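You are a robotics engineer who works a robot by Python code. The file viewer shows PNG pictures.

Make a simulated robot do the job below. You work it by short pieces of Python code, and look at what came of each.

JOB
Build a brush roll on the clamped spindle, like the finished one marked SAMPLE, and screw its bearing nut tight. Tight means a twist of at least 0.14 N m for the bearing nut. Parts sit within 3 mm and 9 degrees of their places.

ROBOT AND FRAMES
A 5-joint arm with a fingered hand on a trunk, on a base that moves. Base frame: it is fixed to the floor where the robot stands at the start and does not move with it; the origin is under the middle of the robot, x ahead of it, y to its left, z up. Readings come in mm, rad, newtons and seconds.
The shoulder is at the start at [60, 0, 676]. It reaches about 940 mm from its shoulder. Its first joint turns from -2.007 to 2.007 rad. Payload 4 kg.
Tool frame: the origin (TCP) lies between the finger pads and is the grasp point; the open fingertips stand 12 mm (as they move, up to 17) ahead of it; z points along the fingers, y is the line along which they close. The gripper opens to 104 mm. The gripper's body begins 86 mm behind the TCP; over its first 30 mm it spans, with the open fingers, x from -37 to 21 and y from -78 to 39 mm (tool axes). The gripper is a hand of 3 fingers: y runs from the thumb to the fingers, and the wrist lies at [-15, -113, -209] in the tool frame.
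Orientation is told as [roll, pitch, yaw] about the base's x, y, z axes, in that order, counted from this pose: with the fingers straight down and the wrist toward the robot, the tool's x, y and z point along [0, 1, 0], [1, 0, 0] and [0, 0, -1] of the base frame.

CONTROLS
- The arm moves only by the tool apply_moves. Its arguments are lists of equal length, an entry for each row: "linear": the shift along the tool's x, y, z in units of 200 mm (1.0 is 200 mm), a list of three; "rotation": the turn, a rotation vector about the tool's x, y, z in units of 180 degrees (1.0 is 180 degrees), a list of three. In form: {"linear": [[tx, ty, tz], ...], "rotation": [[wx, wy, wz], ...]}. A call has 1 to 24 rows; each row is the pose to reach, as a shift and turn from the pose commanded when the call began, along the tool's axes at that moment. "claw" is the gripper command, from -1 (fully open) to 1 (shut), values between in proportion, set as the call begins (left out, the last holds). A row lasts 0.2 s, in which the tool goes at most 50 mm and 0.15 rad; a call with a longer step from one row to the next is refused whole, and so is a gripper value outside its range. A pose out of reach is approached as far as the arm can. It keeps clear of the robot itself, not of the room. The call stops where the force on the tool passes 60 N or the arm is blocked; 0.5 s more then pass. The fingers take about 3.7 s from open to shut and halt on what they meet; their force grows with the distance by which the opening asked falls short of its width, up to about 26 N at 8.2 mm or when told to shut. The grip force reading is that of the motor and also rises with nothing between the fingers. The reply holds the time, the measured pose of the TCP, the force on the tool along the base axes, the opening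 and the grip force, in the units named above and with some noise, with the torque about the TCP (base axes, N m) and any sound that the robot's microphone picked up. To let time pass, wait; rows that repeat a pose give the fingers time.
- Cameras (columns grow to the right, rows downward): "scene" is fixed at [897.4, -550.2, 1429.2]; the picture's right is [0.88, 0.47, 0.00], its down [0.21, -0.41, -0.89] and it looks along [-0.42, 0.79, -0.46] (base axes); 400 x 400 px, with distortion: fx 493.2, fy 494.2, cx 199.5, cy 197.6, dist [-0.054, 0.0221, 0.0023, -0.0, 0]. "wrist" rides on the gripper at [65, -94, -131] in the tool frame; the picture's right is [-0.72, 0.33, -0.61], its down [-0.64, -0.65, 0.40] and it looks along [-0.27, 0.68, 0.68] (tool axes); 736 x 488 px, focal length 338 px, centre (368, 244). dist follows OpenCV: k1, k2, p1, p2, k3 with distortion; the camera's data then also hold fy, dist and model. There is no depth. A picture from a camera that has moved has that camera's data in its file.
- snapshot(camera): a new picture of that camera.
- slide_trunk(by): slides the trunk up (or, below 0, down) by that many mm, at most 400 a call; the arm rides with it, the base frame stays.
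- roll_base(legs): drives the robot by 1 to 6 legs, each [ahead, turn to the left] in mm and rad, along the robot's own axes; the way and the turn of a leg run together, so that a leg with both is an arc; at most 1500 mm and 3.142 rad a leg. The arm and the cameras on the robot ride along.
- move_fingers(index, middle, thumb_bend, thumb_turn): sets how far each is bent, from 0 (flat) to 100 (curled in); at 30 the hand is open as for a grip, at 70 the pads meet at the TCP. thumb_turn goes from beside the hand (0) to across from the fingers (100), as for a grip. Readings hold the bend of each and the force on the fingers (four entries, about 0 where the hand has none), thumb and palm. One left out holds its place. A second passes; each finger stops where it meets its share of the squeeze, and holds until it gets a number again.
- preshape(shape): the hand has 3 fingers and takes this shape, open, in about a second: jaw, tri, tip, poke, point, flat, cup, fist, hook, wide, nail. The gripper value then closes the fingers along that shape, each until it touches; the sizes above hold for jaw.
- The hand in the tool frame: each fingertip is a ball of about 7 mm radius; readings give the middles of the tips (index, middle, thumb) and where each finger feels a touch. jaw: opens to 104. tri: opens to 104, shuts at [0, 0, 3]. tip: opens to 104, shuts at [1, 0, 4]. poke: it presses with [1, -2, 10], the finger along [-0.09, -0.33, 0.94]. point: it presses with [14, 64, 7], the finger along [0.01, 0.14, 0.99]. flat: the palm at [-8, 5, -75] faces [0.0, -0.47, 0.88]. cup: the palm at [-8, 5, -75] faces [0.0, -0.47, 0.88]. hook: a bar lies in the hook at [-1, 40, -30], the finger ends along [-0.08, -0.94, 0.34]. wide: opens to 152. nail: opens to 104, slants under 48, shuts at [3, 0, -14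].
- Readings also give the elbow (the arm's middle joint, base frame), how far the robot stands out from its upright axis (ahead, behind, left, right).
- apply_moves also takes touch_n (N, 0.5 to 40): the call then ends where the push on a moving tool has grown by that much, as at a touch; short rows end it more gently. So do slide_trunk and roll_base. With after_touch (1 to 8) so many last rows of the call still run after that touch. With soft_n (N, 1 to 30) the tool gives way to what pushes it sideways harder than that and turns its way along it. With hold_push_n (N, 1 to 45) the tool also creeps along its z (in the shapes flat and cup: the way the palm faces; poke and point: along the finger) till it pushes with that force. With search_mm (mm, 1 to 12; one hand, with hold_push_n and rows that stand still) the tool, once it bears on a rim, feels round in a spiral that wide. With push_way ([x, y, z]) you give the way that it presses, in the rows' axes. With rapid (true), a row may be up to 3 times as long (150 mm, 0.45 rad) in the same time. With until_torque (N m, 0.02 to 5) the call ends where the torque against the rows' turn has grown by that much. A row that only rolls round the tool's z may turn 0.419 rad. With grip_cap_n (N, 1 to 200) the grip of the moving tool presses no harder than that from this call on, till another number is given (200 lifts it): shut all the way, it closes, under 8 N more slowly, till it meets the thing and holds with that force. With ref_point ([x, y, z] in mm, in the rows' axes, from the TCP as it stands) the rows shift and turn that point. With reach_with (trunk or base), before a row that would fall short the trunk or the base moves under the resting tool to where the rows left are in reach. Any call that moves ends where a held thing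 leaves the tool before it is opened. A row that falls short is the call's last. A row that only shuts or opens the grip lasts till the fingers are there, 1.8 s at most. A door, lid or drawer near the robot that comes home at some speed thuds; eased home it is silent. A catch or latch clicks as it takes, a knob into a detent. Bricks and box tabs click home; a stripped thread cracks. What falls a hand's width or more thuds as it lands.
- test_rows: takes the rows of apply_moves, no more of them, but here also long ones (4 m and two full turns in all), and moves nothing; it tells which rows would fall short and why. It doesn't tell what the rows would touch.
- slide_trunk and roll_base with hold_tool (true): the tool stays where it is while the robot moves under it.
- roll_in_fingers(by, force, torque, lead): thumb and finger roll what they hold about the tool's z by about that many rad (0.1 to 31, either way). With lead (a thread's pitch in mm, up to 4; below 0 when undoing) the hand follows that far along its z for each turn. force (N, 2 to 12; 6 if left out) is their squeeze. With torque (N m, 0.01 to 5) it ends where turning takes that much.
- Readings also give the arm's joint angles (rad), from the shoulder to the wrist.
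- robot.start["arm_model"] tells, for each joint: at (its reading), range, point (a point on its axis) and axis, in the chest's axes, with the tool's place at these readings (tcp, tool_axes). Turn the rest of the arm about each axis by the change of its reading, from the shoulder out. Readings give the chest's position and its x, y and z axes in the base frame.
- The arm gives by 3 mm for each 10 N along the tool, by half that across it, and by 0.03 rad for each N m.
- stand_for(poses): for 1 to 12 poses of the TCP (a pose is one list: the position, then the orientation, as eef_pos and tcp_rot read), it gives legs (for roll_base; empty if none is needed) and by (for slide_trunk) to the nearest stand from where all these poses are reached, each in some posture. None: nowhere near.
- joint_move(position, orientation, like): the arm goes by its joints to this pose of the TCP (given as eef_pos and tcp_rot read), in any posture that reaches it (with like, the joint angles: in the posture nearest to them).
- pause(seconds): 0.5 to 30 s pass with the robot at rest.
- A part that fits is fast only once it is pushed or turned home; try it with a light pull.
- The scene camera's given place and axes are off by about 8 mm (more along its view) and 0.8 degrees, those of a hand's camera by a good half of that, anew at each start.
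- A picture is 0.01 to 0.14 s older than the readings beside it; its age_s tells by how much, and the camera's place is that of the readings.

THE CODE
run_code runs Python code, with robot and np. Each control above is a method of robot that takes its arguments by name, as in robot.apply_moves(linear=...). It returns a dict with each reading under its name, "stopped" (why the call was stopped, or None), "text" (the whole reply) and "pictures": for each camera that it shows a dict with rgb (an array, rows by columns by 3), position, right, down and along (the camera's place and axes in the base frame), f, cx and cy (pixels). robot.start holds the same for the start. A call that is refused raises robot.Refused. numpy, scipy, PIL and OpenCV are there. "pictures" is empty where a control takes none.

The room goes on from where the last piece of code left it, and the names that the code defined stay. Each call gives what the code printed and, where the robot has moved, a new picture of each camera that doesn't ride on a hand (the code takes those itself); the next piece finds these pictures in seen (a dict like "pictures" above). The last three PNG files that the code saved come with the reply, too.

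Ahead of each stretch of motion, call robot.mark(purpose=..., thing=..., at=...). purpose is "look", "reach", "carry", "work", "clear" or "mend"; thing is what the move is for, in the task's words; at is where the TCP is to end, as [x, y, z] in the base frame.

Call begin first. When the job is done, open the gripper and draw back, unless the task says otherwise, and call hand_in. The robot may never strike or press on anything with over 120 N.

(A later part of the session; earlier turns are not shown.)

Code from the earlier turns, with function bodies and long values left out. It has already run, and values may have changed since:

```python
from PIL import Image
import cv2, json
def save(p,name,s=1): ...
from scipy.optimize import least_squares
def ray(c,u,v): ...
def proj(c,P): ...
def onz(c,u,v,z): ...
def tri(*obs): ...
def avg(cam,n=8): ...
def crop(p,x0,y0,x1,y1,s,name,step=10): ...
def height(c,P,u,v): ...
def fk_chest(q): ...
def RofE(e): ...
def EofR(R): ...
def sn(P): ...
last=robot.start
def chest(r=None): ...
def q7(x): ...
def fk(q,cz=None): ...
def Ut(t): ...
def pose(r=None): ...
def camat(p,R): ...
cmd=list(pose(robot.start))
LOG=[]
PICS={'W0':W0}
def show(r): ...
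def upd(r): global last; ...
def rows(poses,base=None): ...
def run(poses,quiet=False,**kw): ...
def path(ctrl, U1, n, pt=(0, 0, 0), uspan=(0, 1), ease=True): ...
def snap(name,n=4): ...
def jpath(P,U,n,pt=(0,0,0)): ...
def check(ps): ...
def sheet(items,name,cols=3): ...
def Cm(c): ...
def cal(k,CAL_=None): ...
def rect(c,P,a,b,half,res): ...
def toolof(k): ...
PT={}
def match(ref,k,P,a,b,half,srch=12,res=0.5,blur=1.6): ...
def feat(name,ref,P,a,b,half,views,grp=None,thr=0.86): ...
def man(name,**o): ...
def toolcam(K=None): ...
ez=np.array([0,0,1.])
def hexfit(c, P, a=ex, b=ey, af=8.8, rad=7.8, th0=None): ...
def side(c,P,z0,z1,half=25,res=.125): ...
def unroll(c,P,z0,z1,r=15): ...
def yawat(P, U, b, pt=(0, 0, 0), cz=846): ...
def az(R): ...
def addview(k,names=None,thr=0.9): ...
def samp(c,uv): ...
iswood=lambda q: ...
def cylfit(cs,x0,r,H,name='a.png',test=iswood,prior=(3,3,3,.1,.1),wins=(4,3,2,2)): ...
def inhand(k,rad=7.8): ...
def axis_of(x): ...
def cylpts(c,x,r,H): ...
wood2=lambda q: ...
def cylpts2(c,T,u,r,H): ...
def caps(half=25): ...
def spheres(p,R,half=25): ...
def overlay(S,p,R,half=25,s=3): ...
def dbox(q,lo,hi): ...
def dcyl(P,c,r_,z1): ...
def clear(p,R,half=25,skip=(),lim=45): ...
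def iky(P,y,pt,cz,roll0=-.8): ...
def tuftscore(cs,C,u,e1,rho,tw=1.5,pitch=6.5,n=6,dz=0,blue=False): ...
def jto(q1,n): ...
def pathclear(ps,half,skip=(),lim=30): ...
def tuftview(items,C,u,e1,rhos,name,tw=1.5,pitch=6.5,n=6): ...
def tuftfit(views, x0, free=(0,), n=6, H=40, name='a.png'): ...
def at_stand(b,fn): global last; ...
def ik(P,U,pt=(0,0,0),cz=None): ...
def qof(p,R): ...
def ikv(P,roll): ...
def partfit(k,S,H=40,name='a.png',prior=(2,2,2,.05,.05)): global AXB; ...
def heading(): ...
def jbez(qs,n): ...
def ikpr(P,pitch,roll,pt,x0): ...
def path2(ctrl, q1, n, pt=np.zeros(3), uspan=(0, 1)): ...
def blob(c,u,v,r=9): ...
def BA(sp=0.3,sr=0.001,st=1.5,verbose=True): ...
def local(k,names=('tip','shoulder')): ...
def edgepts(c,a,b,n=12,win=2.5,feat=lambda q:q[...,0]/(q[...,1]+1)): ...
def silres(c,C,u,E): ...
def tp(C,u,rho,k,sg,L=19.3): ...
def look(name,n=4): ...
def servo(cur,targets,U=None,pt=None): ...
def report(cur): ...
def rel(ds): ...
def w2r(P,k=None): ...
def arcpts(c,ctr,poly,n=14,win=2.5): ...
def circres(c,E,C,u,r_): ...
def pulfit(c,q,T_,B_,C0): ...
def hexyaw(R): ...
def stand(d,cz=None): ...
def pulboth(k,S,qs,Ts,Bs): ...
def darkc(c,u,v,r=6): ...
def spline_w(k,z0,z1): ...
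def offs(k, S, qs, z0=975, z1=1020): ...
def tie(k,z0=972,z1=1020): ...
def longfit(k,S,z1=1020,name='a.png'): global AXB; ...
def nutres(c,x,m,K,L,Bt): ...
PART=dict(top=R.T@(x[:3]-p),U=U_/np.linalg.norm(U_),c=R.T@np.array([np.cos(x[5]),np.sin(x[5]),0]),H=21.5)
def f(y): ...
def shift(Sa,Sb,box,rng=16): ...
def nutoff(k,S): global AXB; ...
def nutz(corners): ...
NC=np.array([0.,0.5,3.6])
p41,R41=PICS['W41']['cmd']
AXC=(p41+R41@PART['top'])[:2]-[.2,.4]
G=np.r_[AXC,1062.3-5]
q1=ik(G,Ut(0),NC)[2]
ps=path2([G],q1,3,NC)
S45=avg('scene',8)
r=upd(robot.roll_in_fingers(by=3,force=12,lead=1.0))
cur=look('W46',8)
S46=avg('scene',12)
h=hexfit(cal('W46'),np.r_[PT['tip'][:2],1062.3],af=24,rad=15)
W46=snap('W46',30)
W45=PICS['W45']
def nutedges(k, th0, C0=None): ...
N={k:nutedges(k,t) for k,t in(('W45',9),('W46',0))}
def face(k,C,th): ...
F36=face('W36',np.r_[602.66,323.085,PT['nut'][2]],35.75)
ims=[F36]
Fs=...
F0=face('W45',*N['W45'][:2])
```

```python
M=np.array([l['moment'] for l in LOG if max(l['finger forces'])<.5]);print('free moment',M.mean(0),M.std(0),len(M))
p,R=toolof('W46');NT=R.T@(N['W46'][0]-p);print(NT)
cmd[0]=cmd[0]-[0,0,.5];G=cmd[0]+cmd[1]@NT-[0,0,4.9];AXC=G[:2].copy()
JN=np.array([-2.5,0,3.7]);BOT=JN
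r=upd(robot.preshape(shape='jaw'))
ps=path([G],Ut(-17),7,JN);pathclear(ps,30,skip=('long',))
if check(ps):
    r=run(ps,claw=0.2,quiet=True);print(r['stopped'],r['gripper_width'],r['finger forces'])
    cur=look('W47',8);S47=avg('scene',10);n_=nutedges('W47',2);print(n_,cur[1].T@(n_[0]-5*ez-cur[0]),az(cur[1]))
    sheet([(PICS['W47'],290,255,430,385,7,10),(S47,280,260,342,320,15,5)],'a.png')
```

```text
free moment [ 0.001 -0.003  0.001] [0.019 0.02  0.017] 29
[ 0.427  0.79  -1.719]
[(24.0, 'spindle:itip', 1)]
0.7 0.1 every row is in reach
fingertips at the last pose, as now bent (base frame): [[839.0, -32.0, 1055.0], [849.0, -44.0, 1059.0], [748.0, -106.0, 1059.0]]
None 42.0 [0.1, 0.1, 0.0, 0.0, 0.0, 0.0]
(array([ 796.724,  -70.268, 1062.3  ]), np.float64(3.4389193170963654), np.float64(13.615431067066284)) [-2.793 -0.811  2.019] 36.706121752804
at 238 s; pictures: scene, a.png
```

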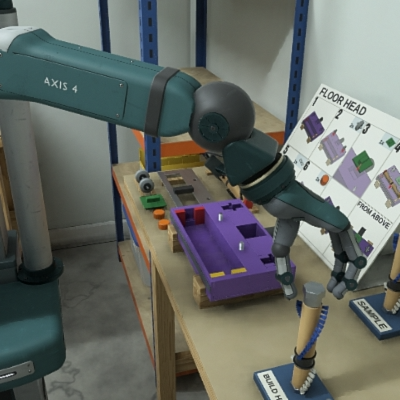

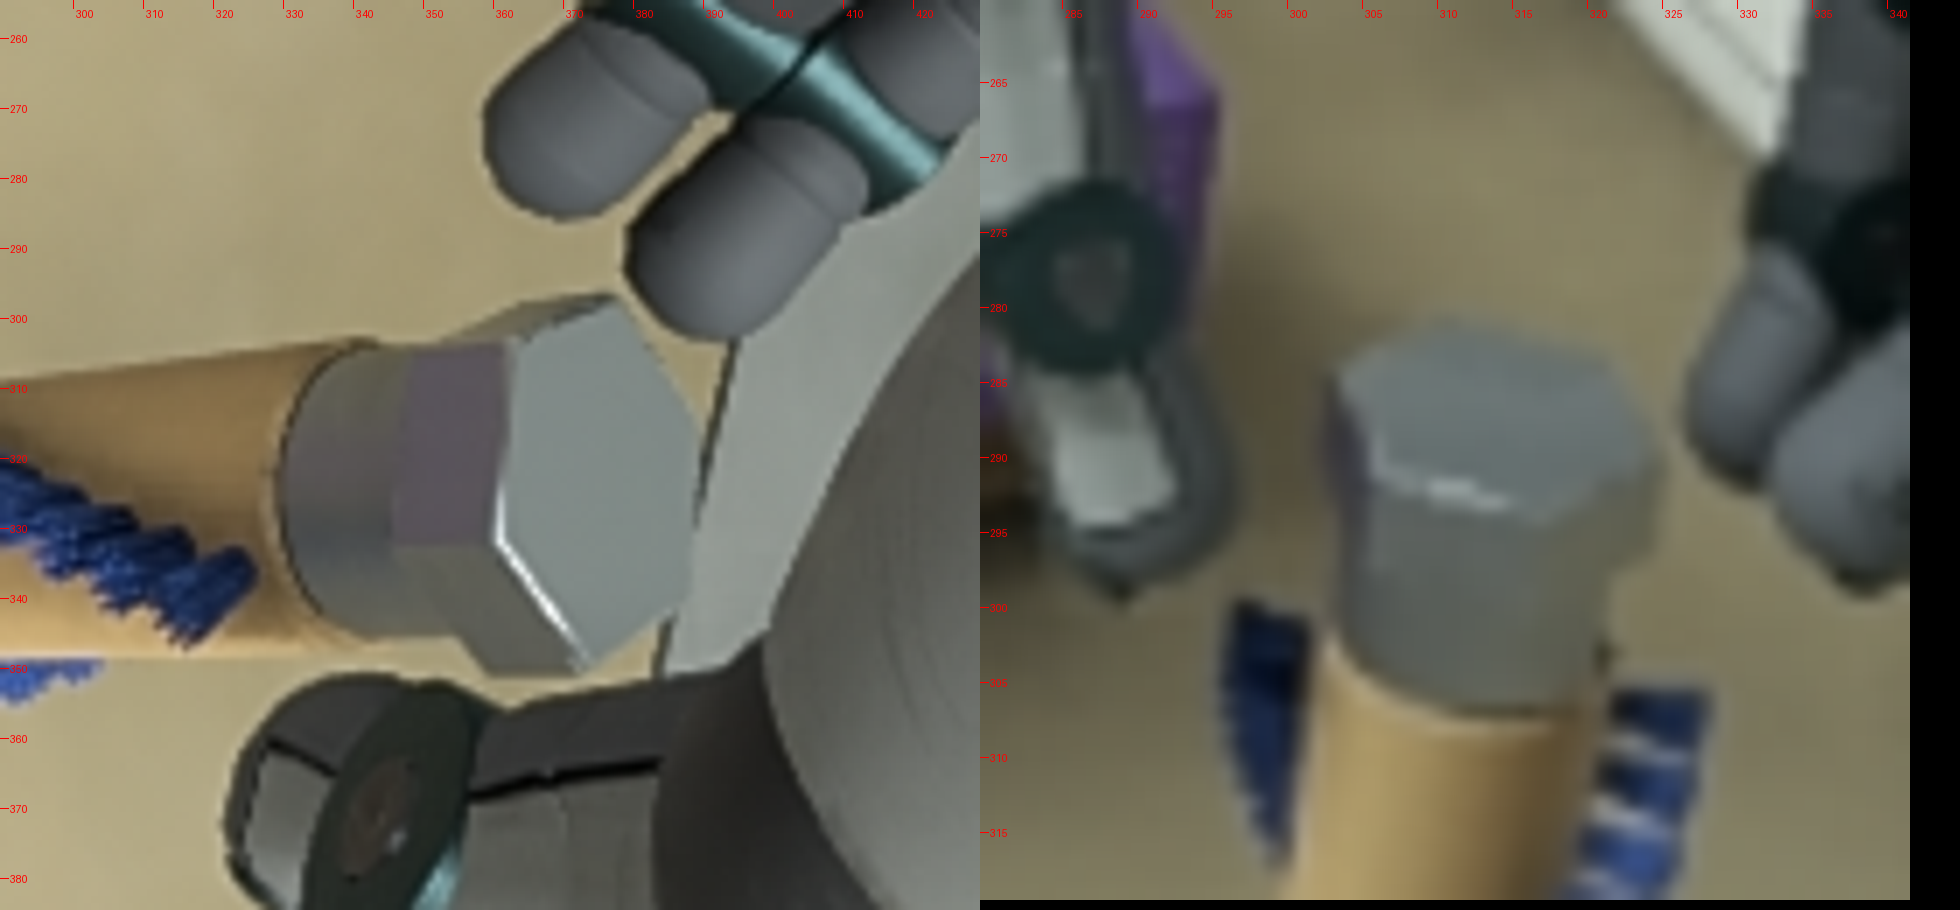

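```python
def torque(n=4):
    rs=[last]+[upd(robot.pause(seconds=.5)) for _ in range(n)];M=np.array([q['moment'] for q in rs]);F=np.mean([q.get('mean force',q['wrist_force']) for q in rs],0)
    d=-(cmd[1]@JN)/1000;tz=-(M[:,2].mean()+np.cross(d,F)[2]);print('Mz',M[:,2],'M',M.mean(0),'F',F,'tightening',round(tz,3),last['finger forces'],last['fingertips']);return tz
def nutang(S,th0):
    c=local(S);x=np.r_[PT['tip'][:2],np.radians(th0)]
    for it in range(3):
        E={}
        for i in range(6):
            if np.sin(x[2]+(i+.5)*np.pi/3-.2)<.3: continue
            a,b=[proj(c,np.r_[x[0]+13.6*np.cos(x[2]+j*np.pi/3),x[1]+13.6*np.sin(x[2]+j*np.pi/3),1062.3]) for j in(i,i+1)]
            E[i]=edgepts(c,a+(b-a)*.15,a+(b-a)*.85,8,2,lambda q:q[...,2]/(q[...,0]+1))
        x=least_squares(lambda y:np.r_[np.concatenate([[(onz(c,*e,1062.3)[:2]-y[:2])@[np.cos(y[2]+(i+.5)*np.pi/3),np.sin(y[2]+(i+.5)*np.pi/3)]-11.8 for e in E[i]] for i in E]),y[:2]-PT['tip'][:2]],x,loss='cauchy',f_scale=.3).x
    return round(np.degrees(x[2]),1)
G=G+[0,0,1.1]
r=run([ik(G,Ut(-17),JN)[:2]],quiet=True)
r=run([tuple(cmd)],claw=1,grip_cap_n=18,quiet=True);print(r['gripper_width'],r['grip_force'],r.get('touch'));torque(1)
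r=run(path([G],Ut(-9),4,JN),quiet=True);print(r['stopped'],r.get('heard'));tz=torque(2)
cur=look('W48',6);S48=avg('scene',10);print(az(cur[1]),nutang(S47,2),nutang(S48,0))
sheet([(PICS['W48'],290,255,430,385,7,10),(S48,280,260,342,320,15,5)],'a.png')
```

```text
18.1 18.3 [[2.9, 10.9, 4.0], [-10.3, 12.5, 4.2], [0.0, -12.1, 3.1]]
Mz [0.07 0.07] M [-0.005 -0.01   0.07 ] F [-1.35   0.055 -0.24 ] tightening -0.074 [7.8, 7.2, 0.1, 0.1, 15.8, 0.0] [[6.2, 13.6, 2.6], [-10.9, 15.7, 4.9], [0.7, -16.9, 2.1]]
None None
Mz [0.22 0.24 0.25] M [-0.023 -0.073  0.237] F [-2.717  2.    -1.327] tightening -0.241 [10.4, 9.6, 0.0, 0.1, 16.9, 0.0] [[6.6, 13.0, 3.1], [-10.2, 17.2, 4.1], [-0.1, -16.8, 2.6]]
27.040193673275102 -1.1 -1.3
at 244 s; pictures: scene, a.png
```

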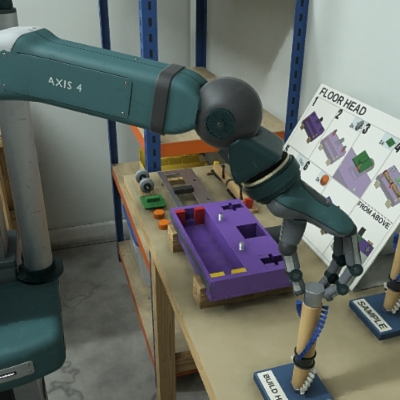

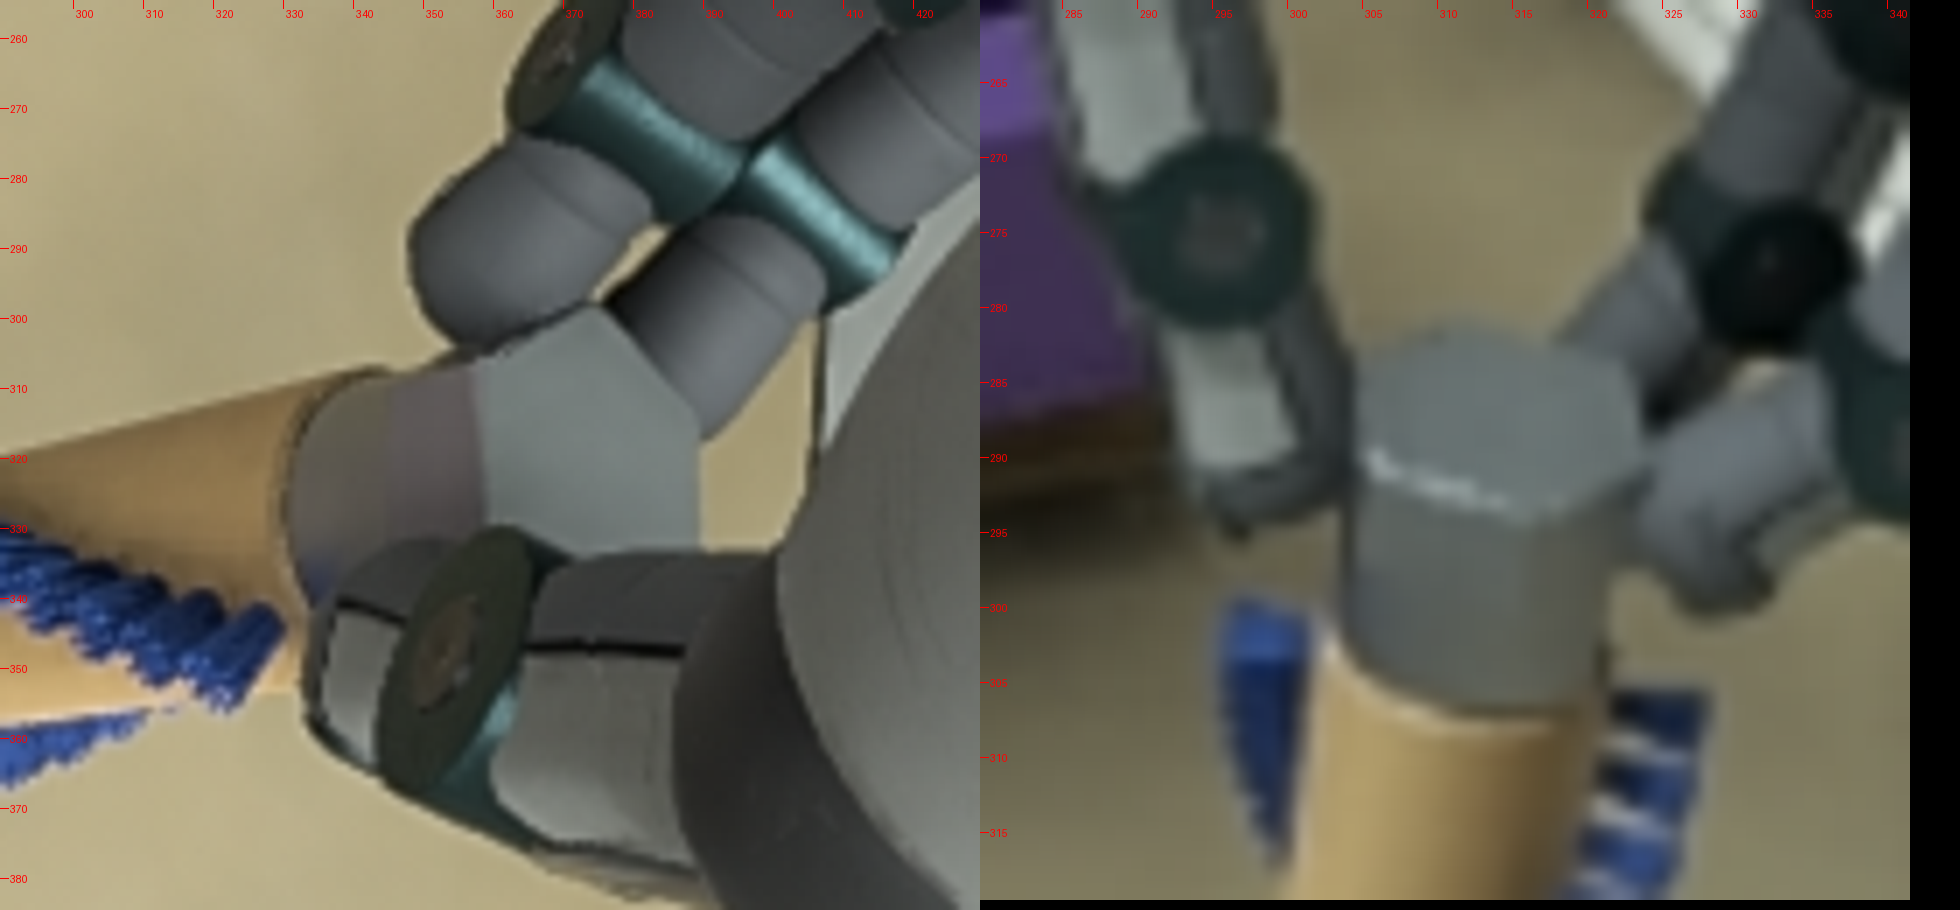

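```python
print(cmd); print(last['text'] if isinstance(last,dict) else last)
B=cmd[0]+cmd[1]@JN; print(B)
E=B+np.array([-110,-30,100]); r=ik(E,Ut(0),JN); print(r)
ps=path2([B+np.array([0,0,65]),E],r[2],8,JN); print(check(ps))
for p,R in ps: print(np.round(p+R@JN,1), np.round(R[:,2],2))
```

```text
[array([ 795.81 ,  -70.346, 1061.583]), array([[-0.439,  0.896,  0.07 ],
       [ 0.885,  0.445, -0.14 ],
       [-0.156,  0.   , -0.988]])]
time: 243.5
eef_pos: [795.2, -68.8, 1060.0]
tcp_rot: [-0.161, 0.006, 0.47]
wrist_force: [-2.5, 1.1, -1.3]
mean force: [-2.56, 1.79, -1.16]
moment: [-0.03, -0.07, 0.25]
gripper_width: 16.4
grip_force: 18.0
shape: jaw
bend: [67.0, 63.0, 63.0, 100.0]
finger forces: [10.4, 9.6, 0.0, 0.1, 16.9, 0.0]
fingertips: [[6.6, 13.0, 3.1], [-10.2, 17.2, 4.1], [-0.1, -16.8, 2.6]]
touch: [[3.3, 11.3, 3.7], [-11.5, 11.9, 3.7], [0.5, -11.4, 2.7]]
joint angles: [-1.038, 0.246, 0.0, 1.496, 0.0, 0.744, -0.265]
elbow: [342.3, -191.4, 1292.8]
trunk travel left (down, up): [-487.0, 503.0]
robot x, y, heading: [180.7, -184.0, -0.778]
stands out: [386.0, 286.0, 563.0, 326.0]
chest position: [185.0, -182.7, 974.1]
chest axes: [[0.7116, -0.7026, 0.0003], [0.7026, 0.7116, -0.0003], [0.0, 0.0004, 1.0]]
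[ 797.166  -73.076 1058.319]
(array([ 686.591, -100.643, 1162.019]), array([[-0.23 ,  0.973,  0.   ],
       [ 0.973,  0.23 , -0.   ],
       [-0.   , -0.   , -1.   ]]), array([-1.012, -0.082,  0.   ,  1.6  ,  0.   ,  0.977,  0.   ]), np.float64(2.6910624869842665e-05))
joints min [-1.034 -0.082  1.438  0.766 -0.241] max [-1.012  0.241  1.6    0.977  0.   ]
27.4 0.047 every row is in reach
fingertips at the last pose, as now bent (base frame): [[698.0, -91.0, 1159.0], [706.0, -106.0, 1158.0], [670.0, -105.0, 1159.0]]
True
[ 796.5  -73.3 1068.6] [ 0.06 -0.13 -0.99]
[ 791.3  -74.7 1086.7] [ 0.05 -0.12 -0.99]
[ 778.3  -78.2 1107.1] [ 0.04 -0.1  -0.99]
[ 758.3  -83.7 1125. ] [ 0.03 -0.07 -1.  ]
[ 735.5  -89.9 1138.9] [ 0.02 -0.05 -1.  ]
[ 713.8  -95.8 1148.8] [ 0.01 -0.03 -1.  ]
[ 696.6 -100.5 1155.2] [ 0.   -0.01 -1.  ]
[ 687.2 -103.1 1158.3] [ 0. -0. -1.]
at 244 s; pictures: scene
```

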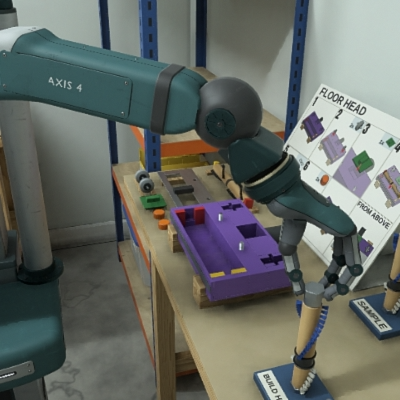

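```python
robot.mark(purpose='clear', thing='bearing nut', at=[float(x) for x in np.round(ps[-1][0],1)])
r=run([tuple(cmd)],claw=-0.1)
print(r['gripper_width'], r['finger forces'] if 'finger forces' in r else r.keys())
ff=r.get('finger forces', r.get('finger_forces'))
if r['gripper_width']>42 and max(ff)<1.0:
    r=run(ps,claw=-1)
    print(r['text'])
```

```text
{'stopped': None, 'time': 244.7, 'eef_pos': [796.4, -70.7, 1062.3], 'tcp_rot': [-0.159, 0.007, 0.464], 'wrist_force': [1.1, 0.8, 0.7], 'moment': [-0.01, 0.01, 0.01], 'gripper_width': 56.2, 'grip_force': 0.1, 'finger forces': [0.0, 0.0, 0.1, 0.0, 0.1, 0.0], 'fingertips': [[5.9, 35.2, 3.9], [-11.2, 35.9, 3.9], [0.3, -37.4, 2.6]], 'bend': [48.0, 48.0, 49.0, 100.0], 'joint angles': [-1.035, 0.248, 0.0, 1.492, 0.0, 0.745, -0.262], 'chest position': [185.1, -183.0, 974.1]}
{'mean force': [-0.88, 1.19, -0.62], "joints allow a turn about the tool's z of": [0.0, 0.0]}
cmd [ 795.81   -70.346 1061.583] [-0.157 -0.     0.461]
56.2 [0.0, 0.0, 0.1, 0.0, 0.1, 0.0]
{'stopped': None, 'time': 246.7, 'eef_pos': [685.6, -100.5, 1161.1], 'tcp_rot': [0.0, 0.001, 0.233], 'wrist_force': [0.8, 0.2, 0.7], 'moment': [0.02, -0.02, 0.0], 'gripper_width': 98.2, 'grip_force': 0.0, 'finger forces': [0.0, 0.0, 0.1, 0.0, 0.1, 0.0], 'fingertips': [[6.0, 56.4, 3.2], [-11.8, 59.0, 4.1], [-0.1, -59.5, 1.6]], 'bend': [31.0, 30.0, 33.0, 97.0], 'joint angles': [-1.012, -0.084, 0.0, 1.604, 0.0, 0.974, 0.0], 'chest position': [184.8, -183.0, 974.1]}
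{"joints allow a turn about the tool's z of": [0.0, 0.0]}
cmd [ 686.591 -100.643 1162.019] [-0.     0.     0.232]
time: 246.7
eef_pos: [685.6, -100.5, 1161.1]
tcp_rot: [0.0, 0.001, 0.233]
wrist_force: [0.8, 0.2, 0.7]
moment: [0.02, -0.02, 0.0]
gripper_width: 98.2
grip_force: 0.0
shape: jaw
bend: [31.0, 30.0, 33.0, 97.0]
finger forces: [0.0, 0.0, 0.1, 0.0, 0.1, 0.0]
fingertips: [[6.0, 56.4, 3.2], [-11.8, 59.0, 4.1], [-0.1, -59.5, 1.6]]
joint angles: [-1.012, -0.084, 0.0, 1.604, 0.0, 0.974, 0.0]
elbow: [234.6, -224.4, 1317.3]
joints allow a turn about the tool's z of: [0.0, 0.0]
trunk travel left (down, up): [-487.0, 503.0]
robot x, y, heading: [180.7, -184.0, -0.778]
stands out: [355.0, 286.0, 474.0, 326.0]
chest position: [184.8, -183.0, 974.1]
chest axes: [[0.7116, -0.7026, 0.0002], [0.7026, 0.7116, 0.0002], [-0.0003, 0.0, 1.0]]
at 247 s; pictures: scene
```

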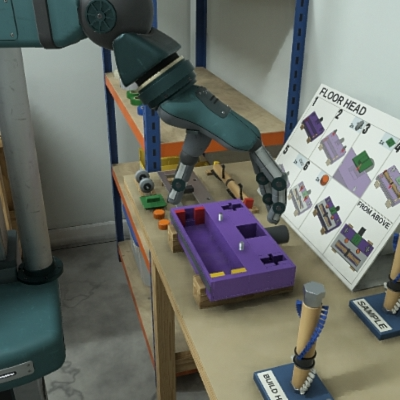

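```python
from PIL import Image
S=avg('scene',10); crop(S,260,230,400,400,7,'a.png')
S0=robot.start['pictures']['scene']['rgb']
Sx=S['rgb'] if isinstance(S,dict) else S
im=np.hstack([np.asarray(S0).astype(np.uint8),np.asarray(Sx).astype(np.uint8)])
Image.fromarray(im).resize((1920,960),Image.LANCZOS).save('b.png')
W=avg('wrist',6); Wx=W['rgb'] if isinstance(W,dict) else W
Image.fromarray(np.asarray(Wx).astype(np.uint8)).resize((1840,1220),Image.LANCZOS).save('c.png')
```

```text
at 247 s; pictures: a.png, b.png, c.png
```

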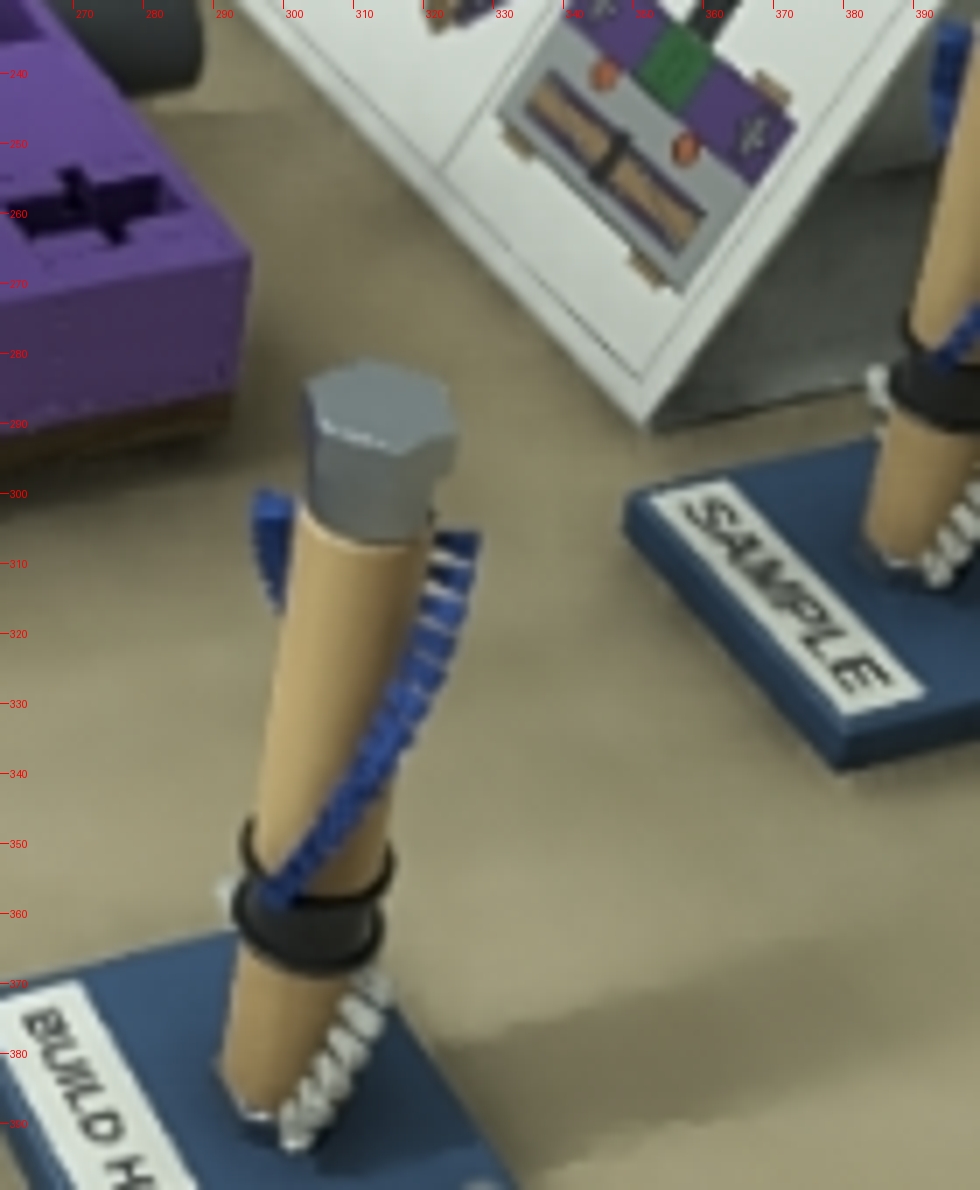

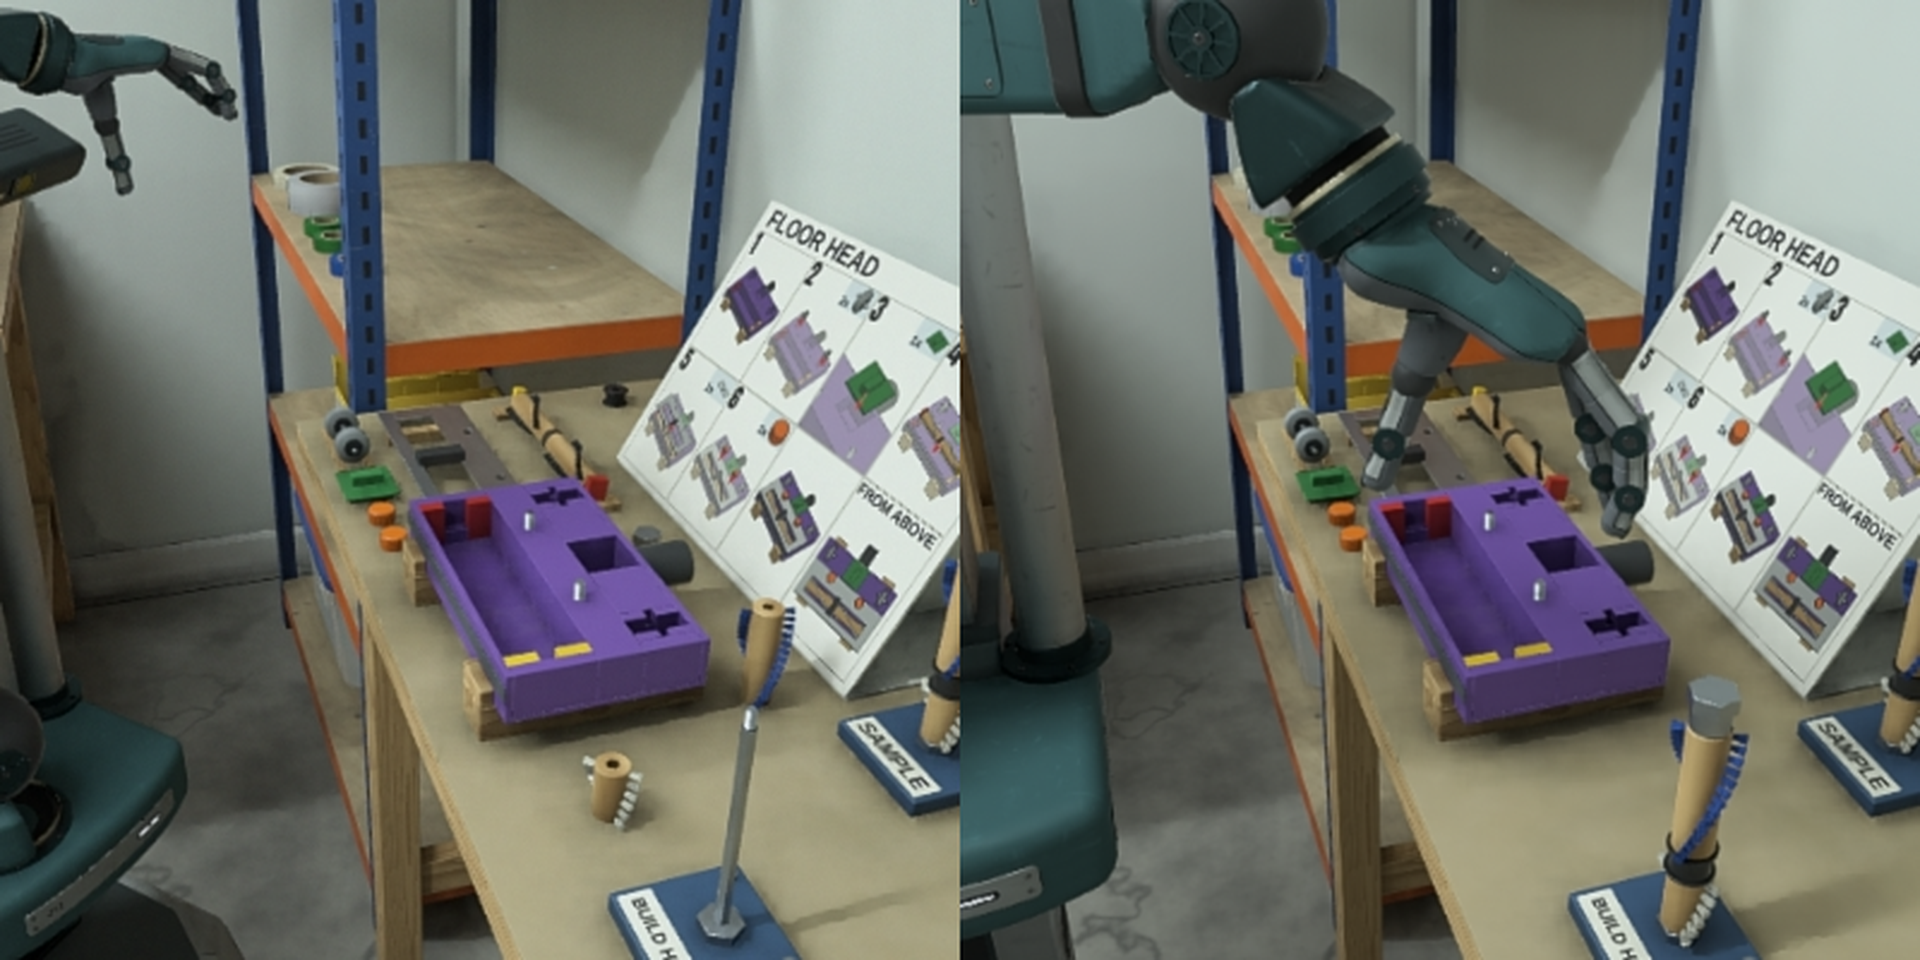

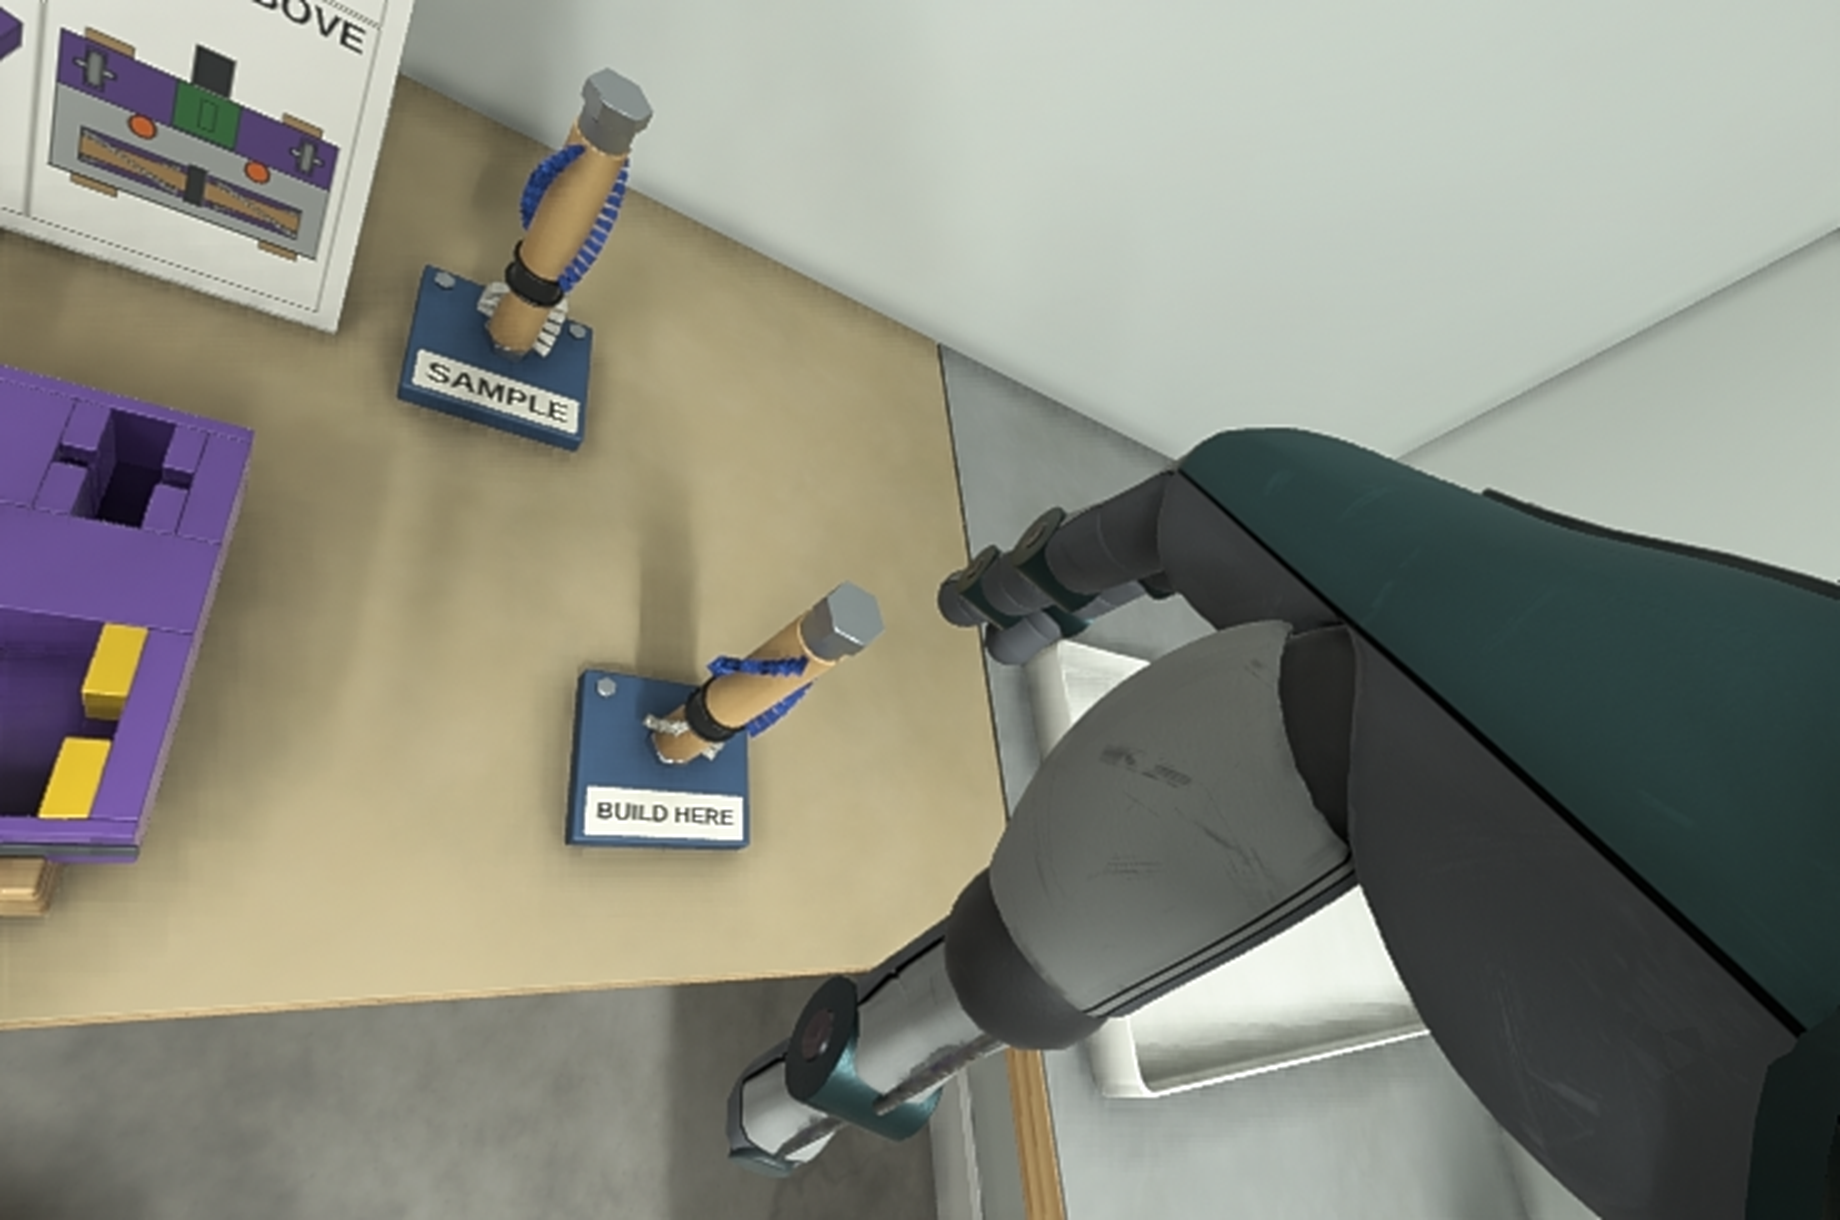

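```python
look('W49',6); c=cal('W49')
# re-tie the view on the two nut tops
tops={'build':np.r_[PT['tip'][:2],1062.5],'sample':PT['samtop']}
obs={'build':np.array([852.5,614.5])/2.5-0.3,'sample':np.array([617,95])/2.5-0.3}
for k in tops: print(k,proj(c,tops[k]),obs[k])
A=np.linspace(0,2*np.pi,16,endpoint=False)[:,None];ss=4
ex,ey=np.eye(3)[:2]
def rend(c,xy,zc,H,n,pitch,tw,rho,box,duv):
    x0,y0,x1,y1=box;M=np.zeros(((y1-y0)*ss,(x1-x0)*ss),'uint8');C=np.r_[xy,zc];v=c['position']-C
    def fill(P,val): cv2.fillConvexPoly(M,cv2.convexHull(np.round((((proj(c,P)+duv-[x0,y0]+.5)*ss)-.5)*16).astype('int32')),val,cv2.LINE_AA,4)
    T=[]
    for k in range(n):
        for sg in(1,-1):
            z=(k-(n-1)/2)*pitch;a=np.radians(rho+tw*z);e=sg*(np.cos(a)*ex+np.sin(a)*ey);ring=np.cos(A)*ez+np.sin(A)*np.cross(ez,e)
            T.append((e@v>12,np.vstack([C+z*ez+12*e+2.2*ring,C+z*ez+19.7*e+2.4*ring])))
    for f_,P in T:
        if not f_: fill(P,255)
    ring=12*(np.cos(A)*ex+np.sin(A)*ey);fill(np.vstack([np.r_[xy,1062]+ring,np.r_[xy,903]+ring]),0)
    for f_,P in T:
        if f_: fill(P,255)
    return cv2.GaussianBlur(M/255.,(0,0),2.5).reshape(y1-y0,ss,x1-x0,ss).mean((1,3))
from scipy.optimize import minimize
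ims=[]
for k in tops:
    xy=tops[k][:2]
    for part,zc,H,n in(('long',999,81,12),('short',922,40,6)):
        m=proj(c,np.r_[xy,zc]);h=45 if part=='long' else 26
        box=(int(m[0])-h,int(m[1])-h,int(m[0])+h,int(m[1])+h);q=np.asarray(c['rgb'],float)[box[1]:box[3],box[0]:box[2]]
        if part=='long': Tm=np.clip((q[...,2]/q[...,1]-.85)/.6,0,1)*np.clip((q[...,2]-q[...,1])/15,0,1)*np.clip((q[...,2]-2*q[...,1]+q[...,0]-4)/10,0,1);Wt=np.ones_like(Tm)
        else: Tm=np.clip((q.min(-1)-85)/30,0,1)*np.clip((q[...,2]/q[...,0]-.72)/.12,0,1);Wt=(q.max(-1)>60)*1.
        cost=lambda x:(Wt*(rend(c,xy,zc,H,n,6.5,1.5,x[0],box,x[1:3]/4)-Tm)**2).sum()+.02*(x[1]**2+x[2]**2)
        r0=min(range(0,180,5),key=lambda a:cost(np.array([a,0.,0])))
        x=minimize(cost,[r0,0,0],method='Nelder-Mead',options=dict(initial_simplex=np.array([r0,0,0])+np.vstack([np.zeros(3),4*np.eye(3)]))).x
        print(k,part,'rho',round(x[0],1),'duv',x[1:]/4)
        I=cv2.resize(np.clip(q,0,255).astype('uint8'),(480,480),interpolation=cv2.INTER_CUBIC);M=(cv2.resize(rend(c,xy,zc,H,n,6.5,1.5,x[0],box,x[1:3]/4),(480,480),interpolation=cv2.INTER_CUBIC)>.5).astype('uint8')
        cv2.drawContours(I,cv2.findContours(M,cv2.RETR_LIST,cv2.CHAIN_APPROX_NONE)[0],-1,(255,0,0),1);ims.append(I)
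Image.fromarray(np.hstack(ims)).save('a.png')
```

```text
build [342.939 245.647] [340.7 245.5]
sample [250.04   38.502] [246.5  37.7]
build long rho 134.2 duv [-0.729 -0.556]
build short rho 137.6 duv [-1.043 -0.111]
sample long rho 132.5 duv [-1.451 -1.352]
sample short rho 134.3 duv [-1.371 -0.747]
at 247 s; pictures: a.png
```

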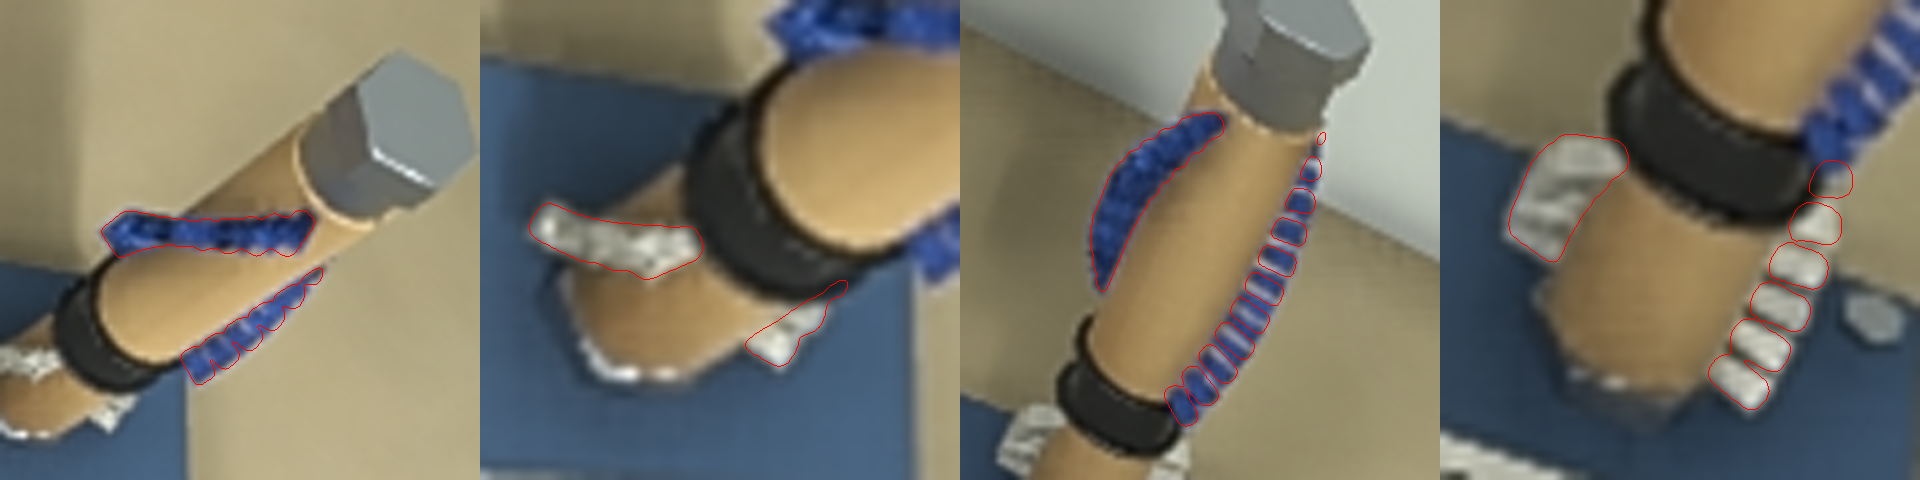

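Request:
hand_in()

```text
Handed in.
```

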